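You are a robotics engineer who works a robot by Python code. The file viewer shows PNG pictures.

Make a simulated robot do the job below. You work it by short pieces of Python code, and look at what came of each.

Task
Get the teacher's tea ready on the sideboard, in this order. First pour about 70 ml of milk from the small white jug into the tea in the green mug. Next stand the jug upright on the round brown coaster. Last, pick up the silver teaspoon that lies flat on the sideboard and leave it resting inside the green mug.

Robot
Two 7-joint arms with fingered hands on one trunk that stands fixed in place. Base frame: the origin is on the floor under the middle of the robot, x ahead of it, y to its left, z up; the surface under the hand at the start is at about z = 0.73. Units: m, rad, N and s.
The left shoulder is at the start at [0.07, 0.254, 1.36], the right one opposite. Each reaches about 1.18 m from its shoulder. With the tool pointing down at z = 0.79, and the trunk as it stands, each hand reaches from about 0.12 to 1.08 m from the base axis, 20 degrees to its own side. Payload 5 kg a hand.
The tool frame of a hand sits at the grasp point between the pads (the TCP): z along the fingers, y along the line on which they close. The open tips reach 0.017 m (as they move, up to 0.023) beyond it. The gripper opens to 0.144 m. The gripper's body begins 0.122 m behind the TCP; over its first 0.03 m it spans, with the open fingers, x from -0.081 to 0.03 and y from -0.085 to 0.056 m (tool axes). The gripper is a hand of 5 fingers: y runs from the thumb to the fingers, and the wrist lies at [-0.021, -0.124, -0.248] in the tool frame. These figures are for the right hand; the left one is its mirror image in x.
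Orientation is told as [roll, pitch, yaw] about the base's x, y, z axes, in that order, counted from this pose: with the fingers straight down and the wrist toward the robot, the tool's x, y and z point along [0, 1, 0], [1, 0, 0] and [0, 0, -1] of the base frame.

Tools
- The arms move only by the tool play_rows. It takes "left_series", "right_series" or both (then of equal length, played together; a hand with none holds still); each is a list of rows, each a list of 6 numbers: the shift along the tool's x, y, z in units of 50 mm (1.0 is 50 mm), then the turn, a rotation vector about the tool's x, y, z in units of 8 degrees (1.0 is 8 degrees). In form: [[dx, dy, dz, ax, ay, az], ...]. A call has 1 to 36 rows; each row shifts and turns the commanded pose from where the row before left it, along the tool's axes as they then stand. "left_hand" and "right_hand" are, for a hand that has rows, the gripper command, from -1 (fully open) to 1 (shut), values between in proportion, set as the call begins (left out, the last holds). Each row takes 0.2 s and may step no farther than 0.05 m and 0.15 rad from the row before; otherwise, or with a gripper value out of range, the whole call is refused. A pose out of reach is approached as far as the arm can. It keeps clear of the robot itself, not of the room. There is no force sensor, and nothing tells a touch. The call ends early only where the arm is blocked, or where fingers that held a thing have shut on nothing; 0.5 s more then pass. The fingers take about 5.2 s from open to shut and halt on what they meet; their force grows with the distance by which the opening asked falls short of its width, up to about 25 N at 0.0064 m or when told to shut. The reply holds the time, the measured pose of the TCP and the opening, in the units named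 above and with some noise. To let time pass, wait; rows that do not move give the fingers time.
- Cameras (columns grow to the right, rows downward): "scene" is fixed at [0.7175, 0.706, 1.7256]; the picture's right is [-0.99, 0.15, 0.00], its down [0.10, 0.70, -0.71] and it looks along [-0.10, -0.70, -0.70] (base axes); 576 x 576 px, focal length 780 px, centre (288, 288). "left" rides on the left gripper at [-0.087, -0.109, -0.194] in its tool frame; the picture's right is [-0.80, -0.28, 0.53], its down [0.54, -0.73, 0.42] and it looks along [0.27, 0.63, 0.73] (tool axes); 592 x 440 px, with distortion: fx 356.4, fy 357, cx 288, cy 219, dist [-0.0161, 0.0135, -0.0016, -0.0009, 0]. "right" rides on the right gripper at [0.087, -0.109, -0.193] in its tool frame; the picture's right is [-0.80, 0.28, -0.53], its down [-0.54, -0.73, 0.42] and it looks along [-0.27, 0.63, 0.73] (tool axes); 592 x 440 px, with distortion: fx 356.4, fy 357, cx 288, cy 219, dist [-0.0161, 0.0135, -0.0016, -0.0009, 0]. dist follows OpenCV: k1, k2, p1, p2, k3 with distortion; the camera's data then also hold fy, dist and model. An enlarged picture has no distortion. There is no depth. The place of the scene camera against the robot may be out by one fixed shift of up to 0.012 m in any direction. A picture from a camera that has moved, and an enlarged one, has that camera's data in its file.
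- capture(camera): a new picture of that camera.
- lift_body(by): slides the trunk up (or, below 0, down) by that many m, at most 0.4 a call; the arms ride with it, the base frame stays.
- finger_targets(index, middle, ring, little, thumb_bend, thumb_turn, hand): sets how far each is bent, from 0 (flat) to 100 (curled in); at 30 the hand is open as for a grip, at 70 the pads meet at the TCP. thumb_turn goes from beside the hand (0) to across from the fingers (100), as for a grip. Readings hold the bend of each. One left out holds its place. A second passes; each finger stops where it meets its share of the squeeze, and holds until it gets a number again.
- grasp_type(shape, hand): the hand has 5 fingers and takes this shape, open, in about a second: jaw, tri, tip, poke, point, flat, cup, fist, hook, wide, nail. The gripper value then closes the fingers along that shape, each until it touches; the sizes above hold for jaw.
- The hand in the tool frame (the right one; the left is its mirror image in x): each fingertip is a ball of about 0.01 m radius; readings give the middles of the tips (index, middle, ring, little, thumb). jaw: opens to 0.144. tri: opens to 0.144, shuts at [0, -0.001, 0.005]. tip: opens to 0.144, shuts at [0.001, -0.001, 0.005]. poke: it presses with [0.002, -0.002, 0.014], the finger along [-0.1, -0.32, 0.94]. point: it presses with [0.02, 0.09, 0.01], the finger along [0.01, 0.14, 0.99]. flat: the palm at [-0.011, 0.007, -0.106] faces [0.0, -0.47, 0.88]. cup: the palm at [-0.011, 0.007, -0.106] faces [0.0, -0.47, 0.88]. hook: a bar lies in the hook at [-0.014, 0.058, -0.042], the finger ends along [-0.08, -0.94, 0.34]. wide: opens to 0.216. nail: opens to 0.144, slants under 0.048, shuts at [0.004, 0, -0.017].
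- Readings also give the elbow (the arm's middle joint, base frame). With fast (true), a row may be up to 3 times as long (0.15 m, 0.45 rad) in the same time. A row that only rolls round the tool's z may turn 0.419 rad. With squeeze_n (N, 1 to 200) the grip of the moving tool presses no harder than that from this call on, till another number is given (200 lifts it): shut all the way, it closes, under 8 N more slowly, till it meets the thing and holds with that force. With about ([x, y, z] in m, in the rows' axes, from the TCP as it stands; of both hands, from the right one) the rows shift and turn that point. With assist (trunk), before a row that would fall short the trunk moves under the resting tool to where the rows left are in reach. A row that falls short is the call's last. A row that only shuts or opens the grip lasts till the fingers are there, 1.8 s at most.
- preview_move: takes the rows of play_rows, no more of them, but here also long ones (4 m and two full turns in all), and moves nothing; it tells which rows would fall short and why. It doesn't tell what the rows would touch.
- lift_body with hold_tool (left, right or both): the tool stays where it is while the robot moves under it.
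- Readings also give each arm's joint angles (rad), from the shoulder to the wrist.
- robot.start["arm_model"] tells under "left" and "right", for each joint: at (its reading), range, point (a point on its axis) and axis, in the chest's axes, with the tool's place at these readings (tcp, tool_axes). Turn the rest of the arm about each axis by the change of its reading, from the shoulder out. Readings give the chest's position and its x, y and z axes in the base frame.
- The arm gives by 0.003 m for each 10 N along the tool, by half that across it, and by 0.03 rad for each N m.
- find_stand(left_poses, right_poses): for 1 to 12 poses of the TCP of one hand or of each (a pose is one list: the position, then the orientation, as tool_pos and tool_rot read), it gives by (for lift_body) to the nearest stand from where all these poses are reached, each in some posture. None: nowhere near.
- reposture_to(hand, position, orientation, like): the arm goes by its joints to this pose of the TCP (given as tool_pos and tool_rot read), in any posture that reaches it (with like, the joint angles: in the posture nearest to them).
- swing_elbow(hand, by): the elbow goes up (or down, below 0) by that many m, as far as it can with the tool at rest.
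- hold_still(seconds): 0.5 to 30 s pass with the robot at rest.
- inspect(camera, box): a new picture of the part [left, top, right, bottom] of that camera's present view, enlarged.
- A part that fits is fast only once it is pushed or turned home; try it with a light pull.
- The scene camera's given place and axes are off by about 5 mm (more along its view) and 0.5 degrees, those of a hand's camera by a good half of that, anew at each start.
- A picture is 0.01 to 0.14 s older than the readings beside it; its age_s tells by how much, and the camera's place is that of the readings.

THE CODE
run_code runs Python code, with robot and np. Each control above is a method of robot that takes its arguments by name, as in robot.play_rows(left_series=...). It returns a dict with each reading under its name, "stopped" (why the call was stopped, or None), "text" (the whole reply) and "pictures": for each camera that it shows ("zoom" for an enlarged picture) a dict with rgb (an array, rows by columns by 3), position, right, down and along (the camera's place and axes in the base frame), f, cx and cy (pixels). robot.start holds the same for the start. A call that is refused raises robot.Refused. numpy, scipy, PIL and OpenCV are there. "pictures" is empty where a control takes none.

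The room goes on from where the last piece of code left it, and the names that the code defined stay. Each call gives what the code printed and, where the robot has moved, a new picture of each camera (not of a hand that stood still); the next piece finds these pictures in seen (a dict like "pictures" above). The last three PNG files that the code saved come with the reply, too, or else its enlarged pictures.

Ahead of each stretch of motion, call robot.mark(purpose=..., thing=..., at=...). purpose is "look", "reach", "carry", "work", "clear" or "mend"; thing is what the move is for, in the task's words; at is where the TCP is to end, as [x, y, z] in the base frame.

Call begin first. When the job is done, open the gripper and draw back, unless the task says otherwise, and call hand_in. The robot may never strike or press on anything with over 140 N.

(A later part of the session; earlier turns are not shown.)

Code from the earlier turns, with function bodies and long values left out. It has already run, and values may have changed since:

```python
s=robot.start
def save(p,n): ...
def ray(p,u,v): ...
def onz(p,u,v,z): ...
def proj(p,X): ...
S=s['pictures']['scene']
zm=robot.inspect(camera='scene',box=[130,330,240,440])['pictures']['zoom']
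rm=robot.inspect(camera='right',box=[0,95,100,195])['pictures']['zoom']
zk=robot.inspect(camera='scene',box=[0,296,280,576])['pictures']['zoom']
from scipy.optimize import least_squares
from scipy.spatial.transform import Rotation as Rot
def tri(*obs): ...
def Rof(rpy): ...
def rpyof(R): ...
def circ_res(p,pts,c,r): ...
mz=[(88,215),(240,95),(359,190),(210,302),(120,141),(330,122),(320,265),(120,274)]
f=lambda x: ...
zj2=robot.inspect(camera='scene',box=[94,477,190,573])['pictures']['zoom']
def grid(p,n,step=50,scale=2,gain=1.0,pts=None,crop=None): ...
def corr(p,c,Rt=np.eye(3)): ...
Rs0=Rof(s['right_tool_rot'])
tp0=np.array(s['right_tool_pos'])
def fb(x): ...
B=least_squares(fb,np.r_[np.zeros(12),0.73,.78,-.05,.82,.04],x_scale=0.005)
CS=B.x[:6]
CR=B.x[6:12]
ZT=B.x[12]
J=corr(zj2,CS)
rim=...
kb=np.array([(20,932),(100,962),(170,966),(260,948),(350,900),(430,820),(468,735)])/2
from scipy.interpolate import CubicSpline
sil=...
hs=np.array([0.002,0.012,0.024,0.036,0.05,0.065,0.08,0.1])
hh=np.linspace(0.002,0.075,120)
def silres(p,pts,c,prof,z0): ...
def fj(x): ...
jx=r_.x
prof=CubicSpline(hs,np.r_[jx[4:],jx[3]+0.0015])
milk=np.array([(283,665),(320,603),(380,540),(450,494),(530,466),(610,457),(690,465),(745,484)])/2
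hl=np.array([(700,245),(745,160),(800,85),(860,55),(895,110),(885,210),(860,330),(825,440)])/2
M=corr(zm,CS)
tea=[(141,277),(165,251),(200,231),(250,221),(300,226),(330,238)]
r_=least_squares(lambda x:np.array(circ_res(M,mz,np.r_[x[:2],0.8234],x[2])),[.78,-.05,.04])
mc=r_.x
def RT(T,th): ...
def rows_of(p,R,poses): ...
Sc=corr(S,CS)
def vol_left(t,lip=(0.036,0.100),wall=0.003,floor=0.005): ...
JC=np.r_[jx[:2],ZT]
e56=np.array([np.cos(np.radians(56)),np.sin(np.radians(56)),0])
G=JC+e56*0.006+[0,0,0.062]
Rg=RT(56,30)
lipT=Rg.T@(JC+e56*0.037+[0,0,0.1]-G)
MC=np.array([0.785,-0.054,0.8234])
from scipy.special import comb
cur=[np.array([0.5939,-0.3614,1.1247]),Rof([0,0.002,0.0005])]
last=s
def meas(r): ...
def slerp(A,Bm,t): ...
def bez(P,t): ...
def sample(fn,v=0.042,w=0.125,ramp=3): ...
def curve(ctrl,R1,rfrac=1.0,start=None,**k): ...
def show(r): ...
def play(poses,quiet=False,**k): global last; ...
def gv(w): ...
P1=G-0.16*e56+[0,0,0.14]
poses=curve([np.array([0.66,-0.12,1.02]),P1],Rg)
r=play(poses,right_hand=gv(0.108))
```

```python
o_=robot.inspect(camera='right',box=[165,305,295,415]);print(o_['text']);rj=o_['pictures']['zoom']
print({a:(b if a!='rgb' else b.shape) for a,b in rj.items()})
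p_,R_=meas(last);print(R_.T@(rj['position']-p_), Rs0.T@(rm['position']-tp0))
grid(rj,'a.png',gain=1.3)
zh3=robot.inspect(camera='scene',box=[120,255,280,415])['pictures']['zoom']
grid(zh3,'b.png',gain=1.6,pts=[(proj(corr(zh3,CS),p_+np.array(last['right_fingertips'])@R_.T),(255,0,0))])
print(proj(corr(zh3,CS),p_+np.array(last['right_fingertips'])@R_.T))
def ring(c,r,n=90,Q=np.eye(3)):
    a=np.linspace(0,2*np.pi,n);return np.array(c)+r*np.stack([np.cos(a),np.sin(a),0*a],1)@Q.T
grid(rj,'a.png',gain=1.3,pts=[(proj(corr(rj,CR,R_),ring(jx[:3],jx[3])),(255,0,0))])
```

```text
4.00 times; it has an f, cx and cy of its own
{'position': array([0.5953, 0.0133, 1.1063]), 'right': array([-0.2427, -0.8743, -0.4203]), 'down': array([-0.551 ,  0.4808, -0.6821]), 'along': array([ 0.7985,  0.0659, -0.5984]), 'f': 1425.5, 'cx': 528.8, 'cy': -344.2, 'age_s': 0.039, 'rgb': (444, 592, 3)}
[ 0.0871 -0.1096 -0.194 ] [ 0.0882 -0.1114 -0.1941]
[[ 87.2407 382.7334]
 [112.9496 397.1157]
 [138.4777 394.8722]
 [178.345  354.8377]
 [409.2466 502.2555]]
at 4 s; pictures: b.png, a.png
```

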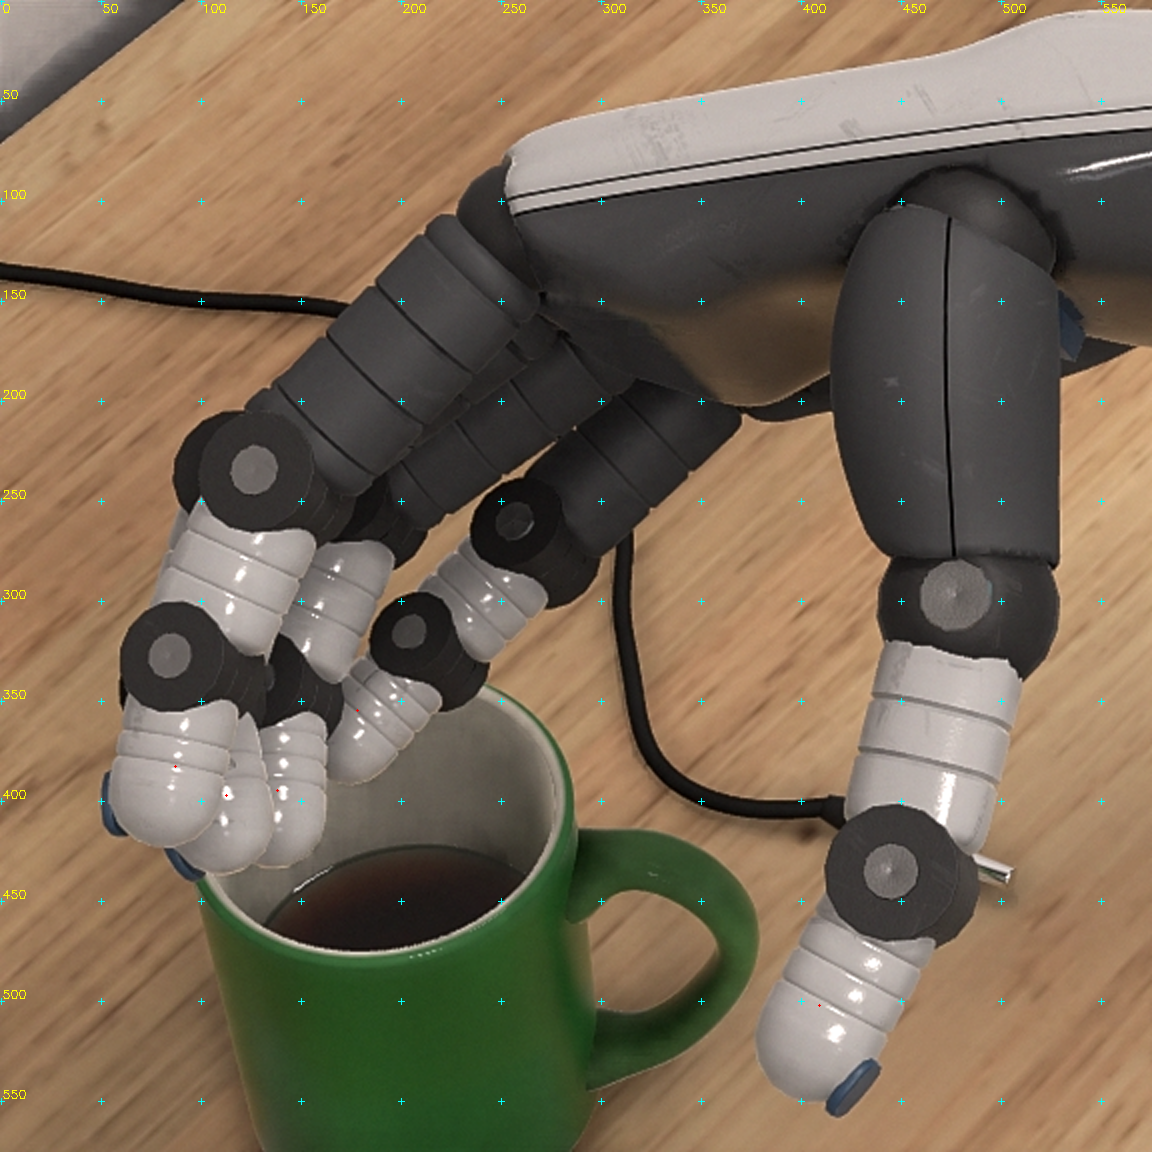

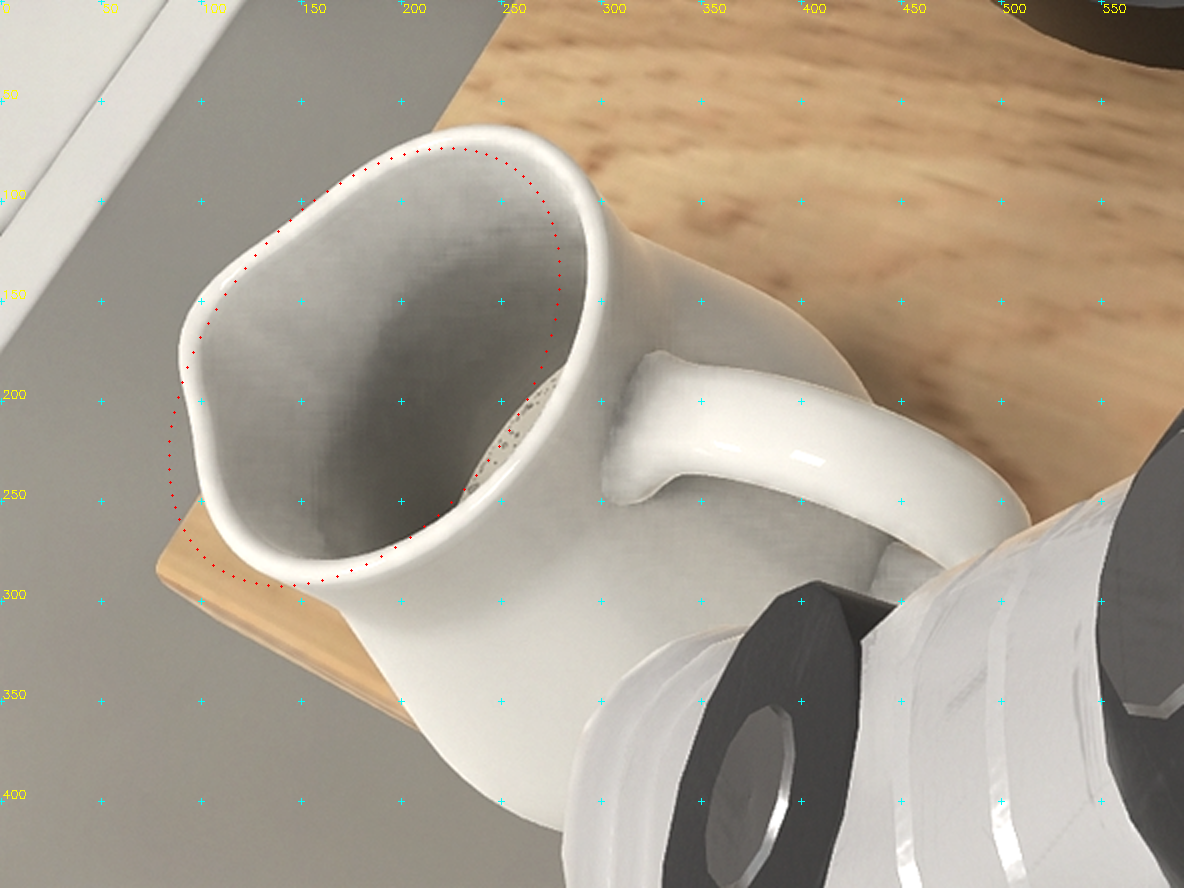

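```python
tp1,Rs1=meas(last)
rimr=np.array([(207,480),(228,535),(270,565),(330,571),(410,548),(490,490),(555,405),(590,315),(597,235),(575,170),(520,137),(450,141),(390,166)])/2
silr=np.array([(345,614),(380,670),(420,730),(470,785),(520,815),(560,829),(640,235),(700,262),(770,297),(820,335),(865,392)])/2
hs=np.array([0.002,0.012,0.024,0.036,0.05,0.065,0.08,0.1]);hh=np.linspace(0.002,0.08,120)
def fb2(x):
    cs,cr,zt=x[:6],x[6:12],x[12];j=x[17:28];r=list(fb(x[:17]))
    tips=tp1+np.array([[0.008,0.064,0.006],[0.0003,-0.0658,0.0038]])@Rs1.T
    r+=list((proj(corr(zh3,cs),tips)-np.array([[83,396],[409,519]])).ravel()/2.5)
    pr=CubicSpline(hs,np.r_[j[4:],j[3]+0.0015]);A=corr(zj2,cs);Bq=corr(corr(rj,cr,Rs1),x[28:34])
    r+=list(x[28:31]/0.0007)+list(x[31:34]/0.002)
    r+=list(np.r_[circ_res(A,rim,j[:3],j[3]),circ_res(Bq,rimr,j[:3],j[3]),silres(A,sil,j[:2],pr,zt),silres(Bq,silr,j[:2],pr,zt),pr(np.linspace(.005,.095,12),3)*1e-7]/0.0006)
    return np.array(r)
B2=least_squares(fb2,np.r_[B.x,jx,np.zeros(6)],x_scale=0.005);print(B2.x,B2.cost)
CS=B2.x[:6];CR=B2.x[6:12];ZT=B2.x[12];jx=B2.x[17:28];prof=CubicSpline(hs,np.r_[jx[4:],jx[3]+0.0015])
J=corr(zj2,CS);Jr=corr(corr(rj,CR,Rs1),B2.x[28:34])
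X,e=tri((J,(143,380)),(Jr,(101,152)));d=X-jx[:3];print('spout',d,np.degrees(np.arctan2(d[1],d[0])),e[0])
hr=np.array([(660,425),(760,425),(860,450),(940,490),(990,535)])/2
for az in (53,55,57,59):
    a=np.radians(az);n=np.array([-np.sin(a),np.cos(a),0]);e=np.array([np.cos(a),np.sin(a),0]);c=np.r_[jx[:2],ZT]
    for cam,pts in((J,hl),(Jr,hr)):
        o_=[]
        for u,v in pts:
            o,d=ray(cam,u,v);P=o+d*((c-o)@n)/(d@n)-c;o_.append((round(P@e,3),round(P[2],3)))
        print(az,np.array(o_).tolist())
mk=np.array([(466,492),(490,447),(525,403),(560,371)])/2
for h in np.arange(0.036,0.048,0.002):
    print(round(h,3),prof(h).round(4),np.array(circ_res(J,milk,np.r_[jx[:2],ZT+h],0)),np.array(circ_res(Jr,mk,np.r_[jx[:2],ZT+h],0)))
K=corr(zk,CS);print(least_squares(lambda x:np.array(circ_res(K,kb,np.r_[x[:2],ZT],x[2])),[.98,.07,.09]).x)
print(B2.fun[:56])
```

```text
[ 0.0026 -0.007  -0.0082 -0.004  -0.0037  0.0012  0.0016  0.001   0.0024  0.0006  0.0029  0.0003  0.7307  0.7836 -0.0567  0.8268  0.0381  0.8408  0.1795
  0.8305  0.0296  0.028   0.0311  0.0351  0.0375  0.0358  0.0323  0.0292 -0.     -0.      0.0002  0.0004 -0.0004 -0.    ] 19.197281698074207
spout [0.0215 0.0303 0.0001] 54.65747058668113 [ 0.0007 -0.0005  0.0004]
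53 [[-0.035, 0.09], [-0.044, 0.093], [-0.055, 0.094], [-0.064, 0.086], [-0.068, 0.069], [-0.063, 0.055], [-0.056, 0.041], [-0.047, 0.031]]
53 [[-0.036, 0.088], [-0.057, 0.095], [-0.07, 0.093], [-0.078, 0.085], [-0.078, 0.073]]
55 [[-0.037, 0.087], [-0.046, 0.09], [-0.057, 0.089], [-0.067, 0.081], [-0.07, 0.064], [-0.066, 0.05], [-0.058, 0.036], [-0.048, 0.027]]
55 [[-0.033, 0.085], [-0.052, 0.09], [-0.066, 0.087], [-0.072, 0.078], [-0.073, 0.065]]
57 [[-0.038, 0.084], [-0.048, 0.086], [-0.059, 0.085], [-0.069, 0.075], [-0.073, 0.058], [-0.068, 0.044], [-0.06, 0.031], [-0.05, 0.023]]
57 [[-0.031, 0.082], [-0.049, 0.085], [-0.061, 0.081], [-0.068, 0.071], [-0.068, 0.058]]
59 [[-0.039, 0.081], [-0.05, 0.082], [-0.061, 0.08], [-0.072, 0.069], [-0.076, 0.051], [-0.071, 0.038], [-0.062, 0.026], [-0.052, 0.018]]
59 [[-0.029, 0.079], [-0.046, 0.081], [-0.058, 0.075], [-0.064, 0.065], [-0.064, 0.052]]
0.036 0.0375 [0.035  0.0354 0.0358 0.0361 0.0361 0.0359 0.0359 0.0358] [0.0373 0.0378 0.0378 0.0375]
0.038 0.0375 [0.0342 0.0344 0.0347 0.0349 0.0349 0.0348 0.035  0.035 ] [0.0354 0.0359 0.0358 0.0356]
0.04 0.0374 [0.0334 0.0335 0.0336 0.0338 0.0337 0.0337 0.034  0.0342] [0.0336 0.0339 0.0339 0.0338]
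0.042 0.0372 [0.0327 0.0325 0.0325 0.0326 0.0325 0.0326 0.033  0.0334] [0.0317 0.032  0.032  0.0319]
0.044 0.037 [0.032  0.0316 0.0314 0.0314 0.0313 0.0315 0.0321 0.0326] [0.0299 0.0301 0.03   0.0301]
0.046 0.0366 [0.0313 0.0307 0.0303 0.0302 0.0301 0.0304 0.0312 0.0318] [0.028  0.0281 0.0281 0.0283]
0.048 0.0363 [0.0307 0.0299 0.0292 0.029  0.0289 0.0293 0.0302 0.0311] [0.0262 0.0262 0.0262 0.0265]
[0.9745 0.034  0.0919]
[ 0.3754 -0.9958 -1.1748 -0.6702 -0.6117  0.2006  0.7811  0.4885  1.2098  0.1599  0.8297  0.0754  0.2365  0.7662 -0.3794  0.4658 -0.8377  0.3916 -0.1722
  0.1859  1.2127 -0.1012  0.0306 -0.0145 -0.8798 -1.3739  0.3313  0.0032  0.2917 -0.8453 -0.6012 -0.656  -0.2351  0.818   0.2314  0.0807 -0.3512  0.3648
  0.9365 -0.719   0.8682 -1.144   0.6752  0.2851 -1.1062  1.2839  0.9233  0.4092 -0.0804 -0.2912  0.0291 -0.9738 -0.0473 -0.0561  0.3313  0.216 ]
at 4 s; pictures: none, as the robot has not moved
```

```python
JC=np.r_[jx[:2],ZT]
G=JC+e56*0.004+[0,0,0.060]
cur[0],cur[1]=meas(last)
poses=curve([G-0.05*e56+[0,0,0.085],G],Rg,v=0.03)
print(len(poses),G)
robot.mark(purpose='reach',thing='small white jug',at=G.tolist())
r=play(poses)
a=robot.inspect(camera='scene',box=[70,406,240,576])['pictures']['zoom'];grid(a,'a.png',gain=1.5,step=0)
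b=robot.inspect(camera='right',box=[170,170,430,430])['pictures']['zoom']
p_,R_=meas(last)
grid(b,'b.png',gain=1.3,pts=[(proj(corr(b,CR,R_),ring(jx[:3],jx[3])),(255,0,0))])
rj_pre=b;pre=meas(last)
```

```text
10 [0.8431 0.1828 0.7907]
stopped None t 6.4 pos [0.844  0.1856 0.7904] err [ 0.0009  0.0028 -0.0003] roterr [ 0.0009 -0.0018 -0.0036] w 0.1087
bend [40.0, 40.0, 40.0, 41.0, 39.0, 99.0] tips [[0.0077, 0.0639, 0.0059], [-0.0162, 0.0635, 0.0061], [-0.0394, 0.0651, 0.0006], [-0.0602, 0.066, -0.0205], [0.0007, -0.0658, 0.0038]]
q [0.433, -0.017, -0.81, 1.215, -0.578, -0.606, 2.224] elbow [0.2888, -0.2206, 0.9448] chest [0.0058, 0.0029, 1.3599]
at 6 s; pictures: scene, right, a.png, b.png
```

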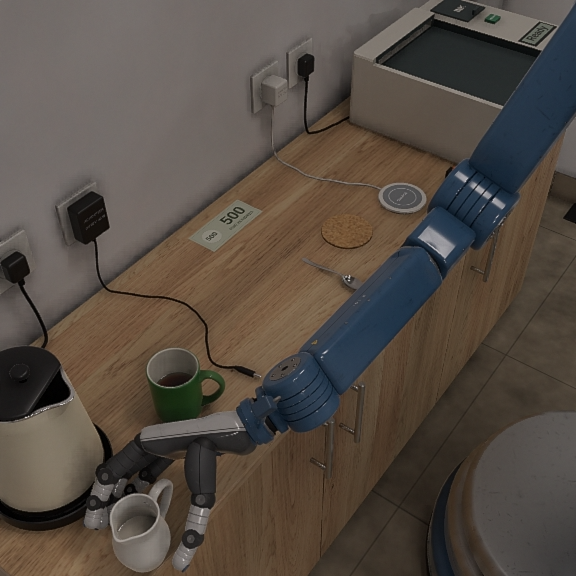

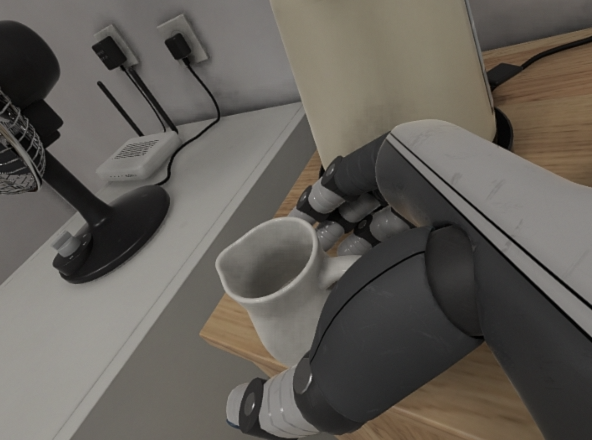

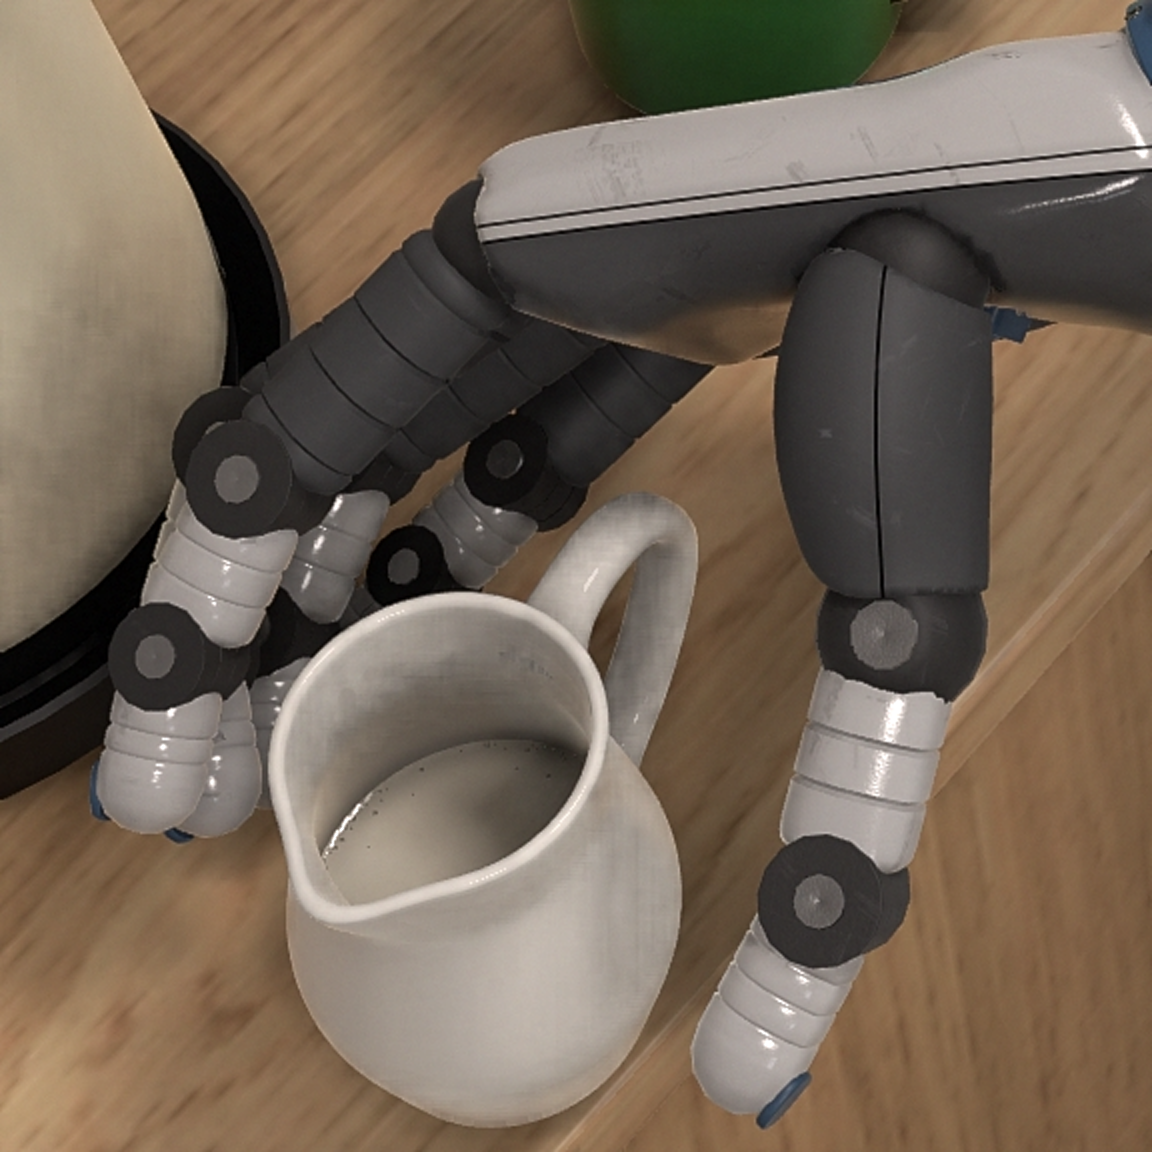

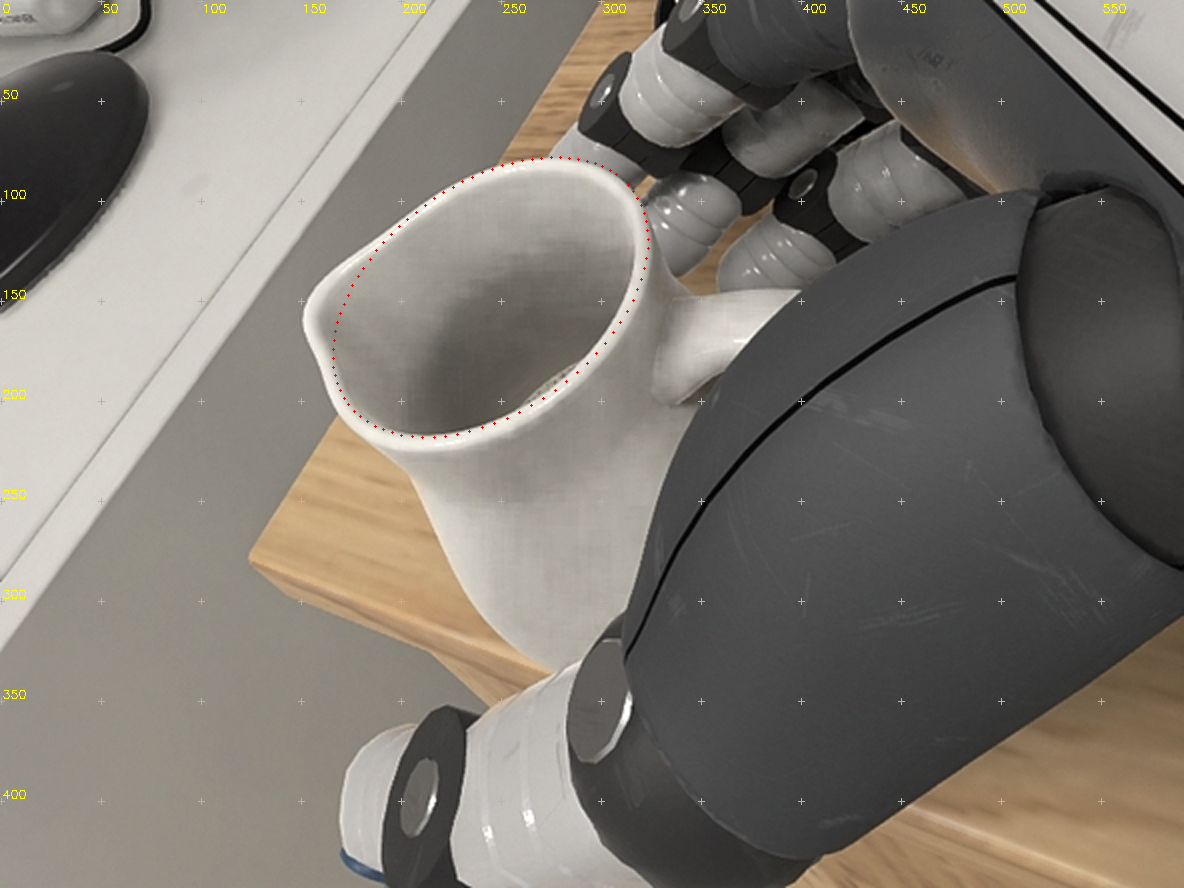

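```python
cur[0],cur[1]=meas(last)
r=play([(cur[0],cur[1])],right_hand=1.0,squeeze_n=20)
print(r['text'])
a=robot.inspect(camera='scene',box=[70,406,240,576])['pictures']['zoom'];grid(a,'a.png',gain=1.5,step=0,pts=[(proj(corr(a,CS),ring(jx[:3],jx[3])),(255,0,0))])
b=robot.inspect(camera='right',box=[170,170,430,430])['pictures']['zoom']
p_,R_=meas(last)
grid(b,'b.png',gain=1.3,pts=[(proj(corr(b,CR,R_),ring(jx[:3],jx[3])),(255,0,0))])
```

```text
stopped None t 9.2 pos [0.8441 0.1857 0.7908] err [0.0001 0.0001 0.0004] roterr [ 0.005   0.0002 -0.002 ] w 0.0609
bend [55.0, 50.0, 53.0, 55.0, 54.0, 100.0] tips [[0.0083, 0.0376, 0.0051], [-0.0164, 0.0462, 0.0053], [-0.039, 0.0411, 0.0002], [-0.0601, 0.0414, -0.0168], [0.0016, -0.0384, 0.0043]]
q [0.433, -0.017, -0.806, 1.215, -0.576, -0.604, 2.227] elbow [0.2888, -0.2206, 0.9448] chest [0.0057, 0.003, 1.3599]
clock: 9.2
left_tool_pos: [0.6338, 0.6191, 1.0292]
left_tool_rot: [-0.003, 0.001, 0.0]
left_grip_width: 0.1434
left_shape: jaw
left_bend: [30.0, 30.0, 30.0, 30.0, 30.0, 97.0]
left_fingertips: [[-0.009, 0.0809, 0.0053], [0.0157, 0.082, 0.0062], [0.0392, 0.0825, -0.0002], [0.061, 0.0801, -0.0261], [-0.0002, -0.0835, 0.0036]]
left_joint angles: [0.133, 0.778, 0.401, 1.89, 0.853, -1.56, -0.045]
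left_elbow: [0.1464, 0.592, 1.043]
right_tool_pos: [0.8441, 0.1857, 0.7908]
right_tool_rot: [1.053, 0.002, -0.599]
right_grip_width: 0.0609
right_shape: jaw
right_bend: [55.0, 50.0, 53.0, 55.0, 54.0, 100.0]
right_fingertips: [[0.0083, 0.0376, 0.0051], [-0.0164, 0.0462, 0.0053], [-0.039, 0.0411, 0.0002], [-0.0601, 0.0414, -0.0168], [0.0016, -0.0384, 0.0043]]
right_joint angles: [0.433, -0.017, -0.806, 1.215, -0.576, -0.604, 2.227]
right_elbow: [0.2888, -0.2206, 0.9448]
right joints allow a turn about the tool's z of: [0.698, -0.524]
trunk travel left (down, up): [-0.458, 0.482]
chest position: [0.0057, 0.003, 1.3599]
chest axes: [[1.0, 0.0, -0.0045], [-0.0001, 1.0, -0.003], [0.0045, 0.003, 1.0]]
at 9 s; pictures: scene, right, a.png, b.png
```

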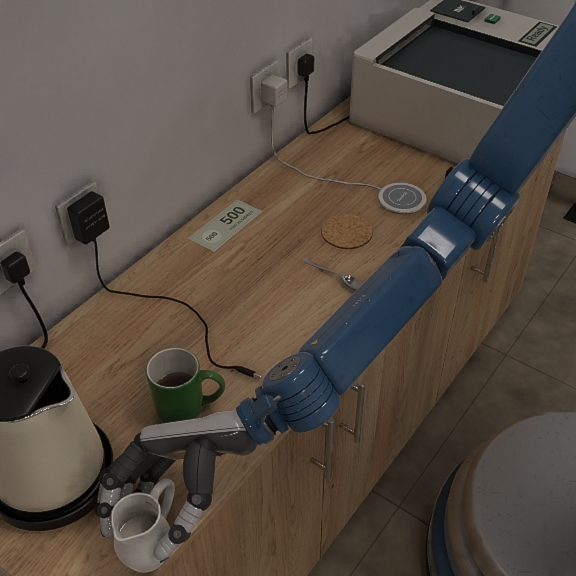

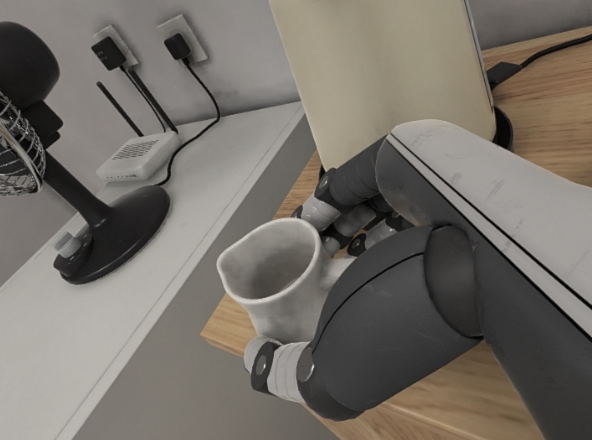

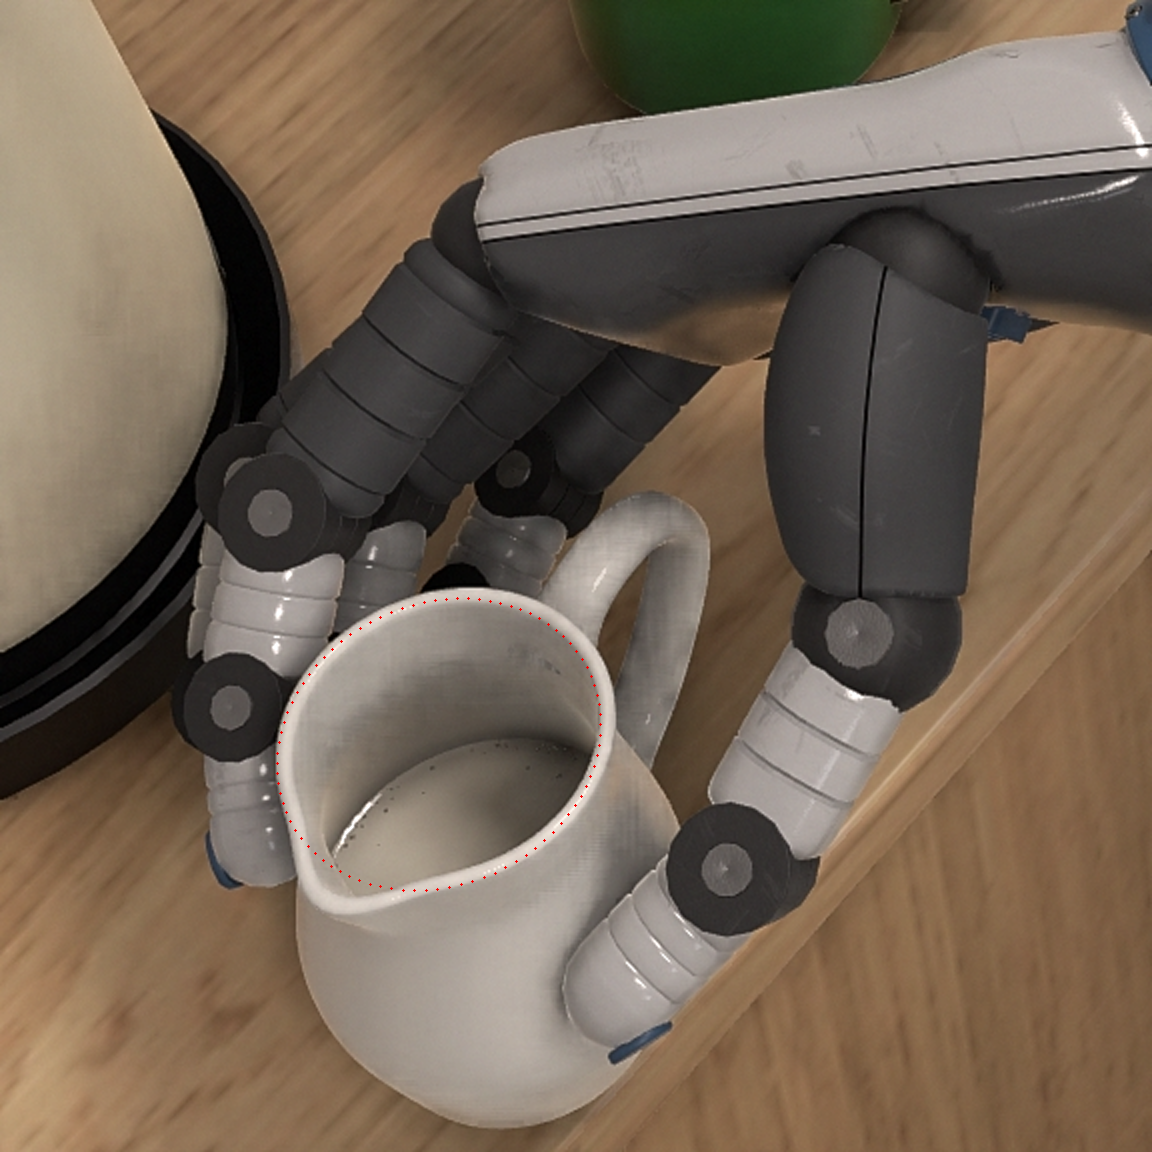

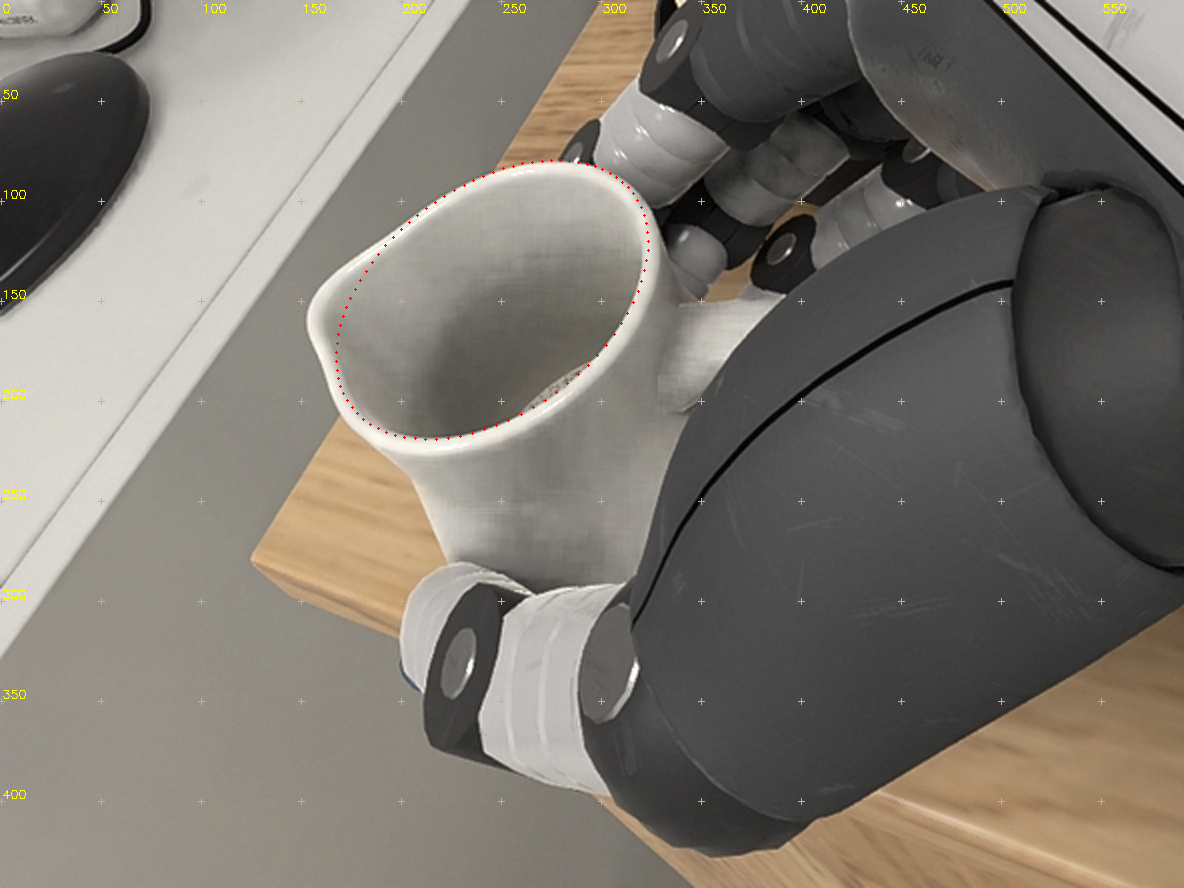

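```python
held0=b;grasp=meas(last)
MBOX=[127,335,223,431]
m0=robot.inspect(camera='scene',box=MBOX)['pictures']['zoom']
MC=B2.x[13:16].copy()
grid(m0,'a.png',gain=1.7,pts=[(proj(corr(m0,CS),ring(MC,0.0381)),(255,0,0))])
# jug frame (x spout, z up) in the tool
def RJ(az,t): return Rot.from_euler('ZY',[az,t],degrees=True).as_matrix()
pg,Rgm=grasp
Jp=Rgm.T@(JC+np.array([-0.001,0,-0.001])-pg);JR=Rgm.T@RJ(56,0)
LIP=np.array([0.0372,0,0.0998])
def tool_from_lip(L,az,t):
    Q=RJ(az,t);Rt=Q@JR.T
    return np.array(L)-Q@LIP-Rt@Jp,Rt
jpts=np.vstack([ring([0,0,h],float(prof(max(h,.002))),24) for h in np.linspace(0,0.1,11)]+[LIP+[0.002,0,0]])
hpts=np.array([[-0.07,0.041,-0.012],[-0.075,0.065,-0.06],[-0.082,0.05,-0.1],[-0.081,0.056,-0.152],[-0.081,-0.02,-0.18],[0,-0.05,0.014],[-0.016,0.056,0.015],[-0.045,0.045,0.01]])
def clear(pose):
    p,R=pose;X=np.vstack([(jpts@JR.T+Jp)@R.T+p,hpts@R.T+p])
    dr=np.linalg.norm(X[:,:2]-MC[:2],axis=1)-0.04;dz=X[:,2]-MC[2]
    d=np.where((dr>0)&(dz>0),np.hypot(dr,dz),np.maximum(dr,dz))
    dk=np.linalg.norm(X[:,:2]-[0.9745,0.034],axis=1)-0.092
    return round(d.min(),4),round(dk.min(),4),round(X[:,2].min()-ZT,4)
L0=pg+Rgm@(Jp+JR@LIP);L1=MC-0.018*e56+[0,0,0.04]
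ctrl=[np.r_[L0,0],np.r_[L0+[0,0,0.11],0],np.r_[L0+[-0.005,-0.01,0.16],0],np.r_[L1[:2]+[0.03,0.10],0.975,0],np.r_[L1[:2]+[-0.003,-0.005],0.965,8],np.r_[L1[:2]+[-0.003,-0.005],0.905,30],np.r_[L1,45]]
def fn(t):
    q=bez(ctrl,t);return tool_from_lip(q[:3],56,q[3])
poses=sample(fn,v=0.026,w=0.085,ramp=4)
for q in poses: print(q[0],clear(q))
print(len(poses),robot.preview_move(right_series=rows_of(*cur,poses))['text'])
```

```text
[0.8441 0.1857 0.7946] (np.float64(0.0293), np.float64(0.0417), np.float64(0.0028))
[0.8441 0.1856 0.8046] (np.float64(0.0292), np.float64(0.0417), np.float64(0.0128))
[0.8438 0.185  0.821 ] (np.float64(0.0286), np.float64(0.0417), np.float64(0.0292))
[0.8429 0.1825 0.8434] (np.float64(0.0337), np.float64(0.0418), np.float64(0.0516))
[0.8406 0.1757 0.8675] (np.float64(0.0494), np.float64(0.0423), np.float64(0.0757))
[0.8364 0.1626 0.8884] (np.float64(0.0631), np.float64(0.0429), np.float64(0.0966))
[0.8304 0.144  0.9041] (np.float64(0.0635), np.float64(0.0339), np.float64(0.1121))
[0.8234 0.1222 0.9145] (np.float64(0.0671), np.float64(0.0268), np.float64(0.1223))
[0.816  0.0991 0.921 ] (np.float64(0.0635), np.float64(0.0239), np.float64(0.1286))
[0.8084 0.0754 0.9248] (np.float64(0.0582), np.float64(0.0263), np.float64(0.1321))
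[0.8008 0.0515 0.9265] (np.float64(0.049), np.float64(0.0339), np.float64(0.1335))
[0.793  0.0276 0.9265] (np.float64(0.042), np.float64(0.0461), np.float64(0.1331))
[0.7853 0.0037 0.9251] (np.float64(0.038), np.float64(0.0617), np.float64(0.1313))
[ 0.7775 -0.0201  0.9222] (np.float64(0.032), np.float64(0.08), np.float64(0.1279))
[ 0.7698 -0.0436  0.9177] (np.float64(0.0268), np.float64(0.0956), np.float64(0.1229))
[ 0.7621 -0.0666  0.9111] (np.float64(0.0199), np.float64(0.1087), np.float64(0.116))
[ 0.7556 -0.0857  0.9029] (np.float64(0.0121), np.float64(0.1199), np.float64(0.1078))
[ 0.7512 -0.0984  0.8945] (np.float64(0.0185), np.float64(0.1275), np.float64(0.0998))
[ 0.7483 -0.1063  0.8861] (np.float64(0.0211), np.float64(0.1322), np.float64(0.0923))
[ 0.7468 -0.1107  0.8777] (np.float64(0.021), np.float64(0.1345), np.float64(0.0852))
[ 0.7463 -0.1122  0.8702] (np.float64(0.019), np.float64(0.1349), np.float64(0.0793))
[ 0.7463 -0.1122  0.8649] (np.float64(0.0172), np.float64(0.1345), np.float64(0.0752))
[ 0.7465 -0.1119  0.8616] (np.float64(0.0157), np.float64(0.134), np.float64(0.0729))
[ 0.7466 -0.1118  0.8604] (np.float64(0.0153), np.float64(0.1338), np.float64(0.072))
24 every row is in reach
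right fingertips at the last pose, as now bent (base frame): [[0.782, -0.126, 0.856], [0.775, -0.149, 0.85], [0.759, -0.167, 0.848], [0.744, -0.187, 0.859], [0.715, -0.089, 0.855]]
at 9 s; pictures: scene, a.png
```

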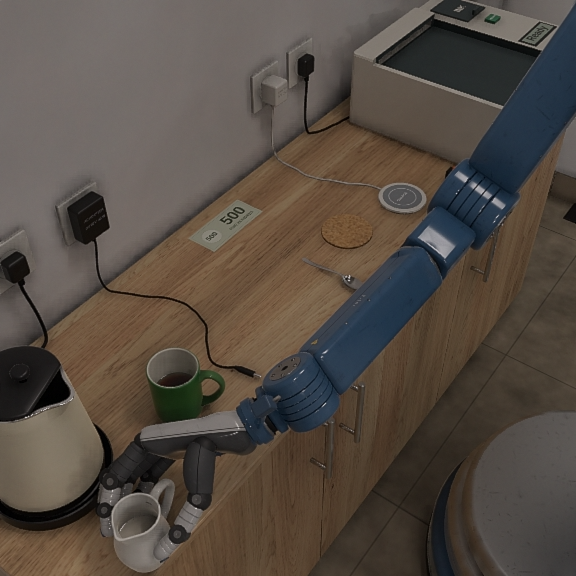

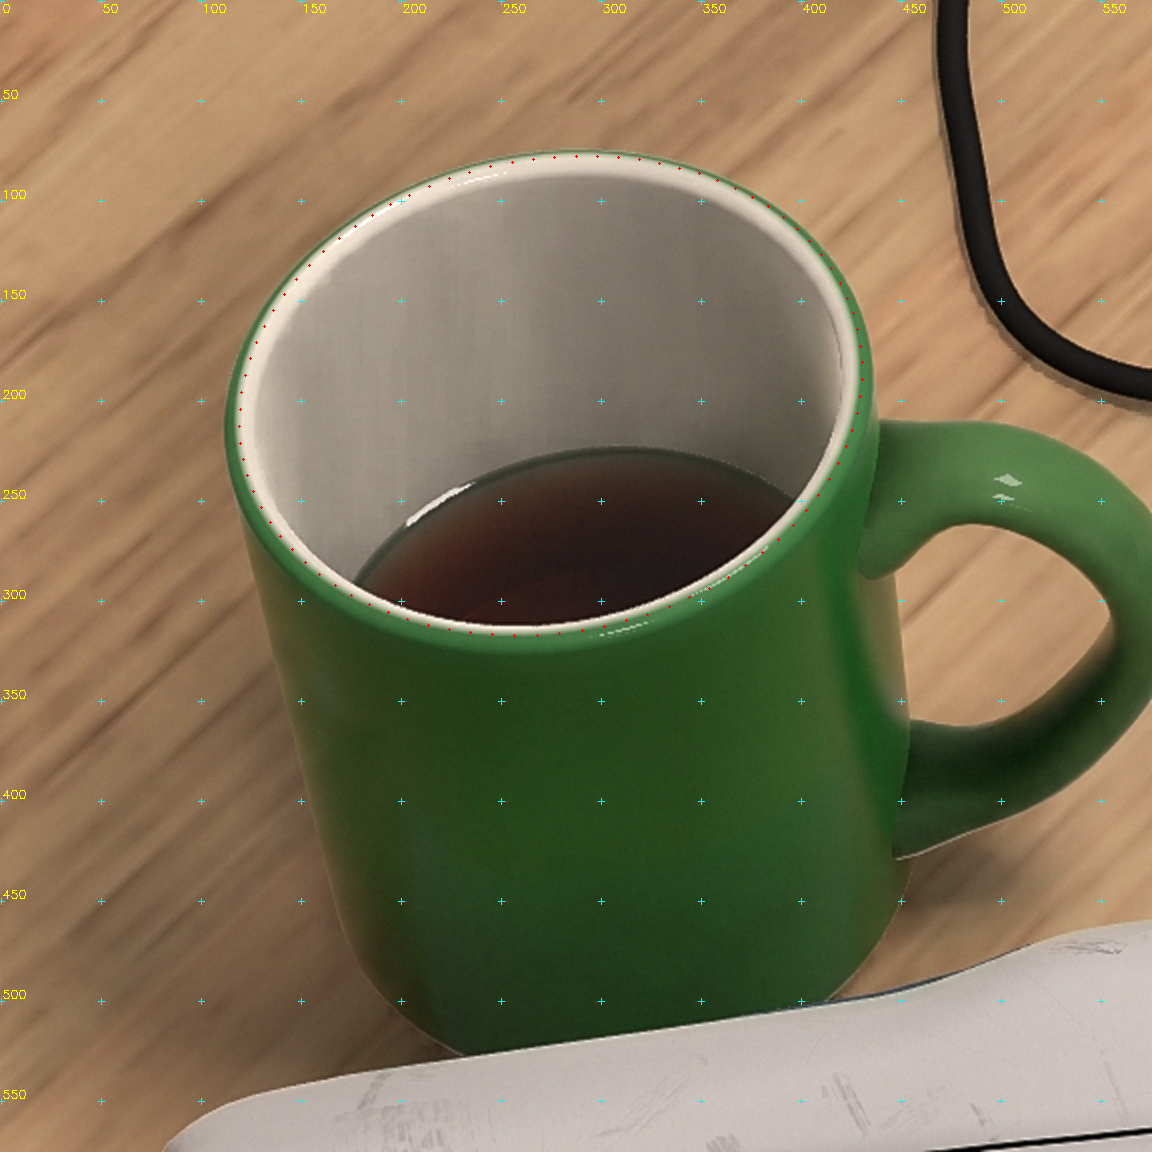

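```python
robot.mark(purpose='carry',thing='small white jug',at=tool_from_lip(L1,56,45)[0].tolist())
poses=curve([cur[0]+np.array([-0.001,-0.003,0.05])],cur[1],v=0.026)
r=play(poses)
b=robot.inspect(camera='right',box=[170,170,430,430])['pictures']['zoom']
def jugring(pose): 
    p,R=pose;return (np.vstack([ring([0,0,0.0998],0.0296),LIP])@JR.T+Jp)@R.T+p
p_,R_=meas(last)
grid(b,'b.png',gain=1.3,pts=[(proj(corr(b,CR,R_),jugring(meas(last))),(255,0,0))])
a=robot.inspect(camera='scene',box=[60,400,230,570])['pictures']['zoom'];grid(a,'a.png',gain=1.5,step=0,pts=[(proj(corr(a,CS),jugring(meas(last))),(255,0,0))])
```

```text
stopped None t 10.6 pos [0.843  0.1819 0.8383] err [ 0.     -0.0007 -0.0021] roterr [ 0.0061  0.0019 -0.002 ] w 0.0601
bend [55.0, 51.0, 53.0, 55.0, 54.0, 100.0] tips [[0.0083, 0.0373, 0.0052], [-0.0155, 0.0449, 0.0044], [-0.039, 0.0411, 0.0002], [-0.0598, 0.04, -0.0172], [0.0003, -0.0378, 0.0037]]
q [0.449, 0.019, -0.82, 1.344, -0.468, -0.703, 2.14] elbow [0.2916, -0.2384, 0.948] chest [0.0062, 0.0029, 1.36]
at 11 s; pictures: scene, right, b.png, a.png
```

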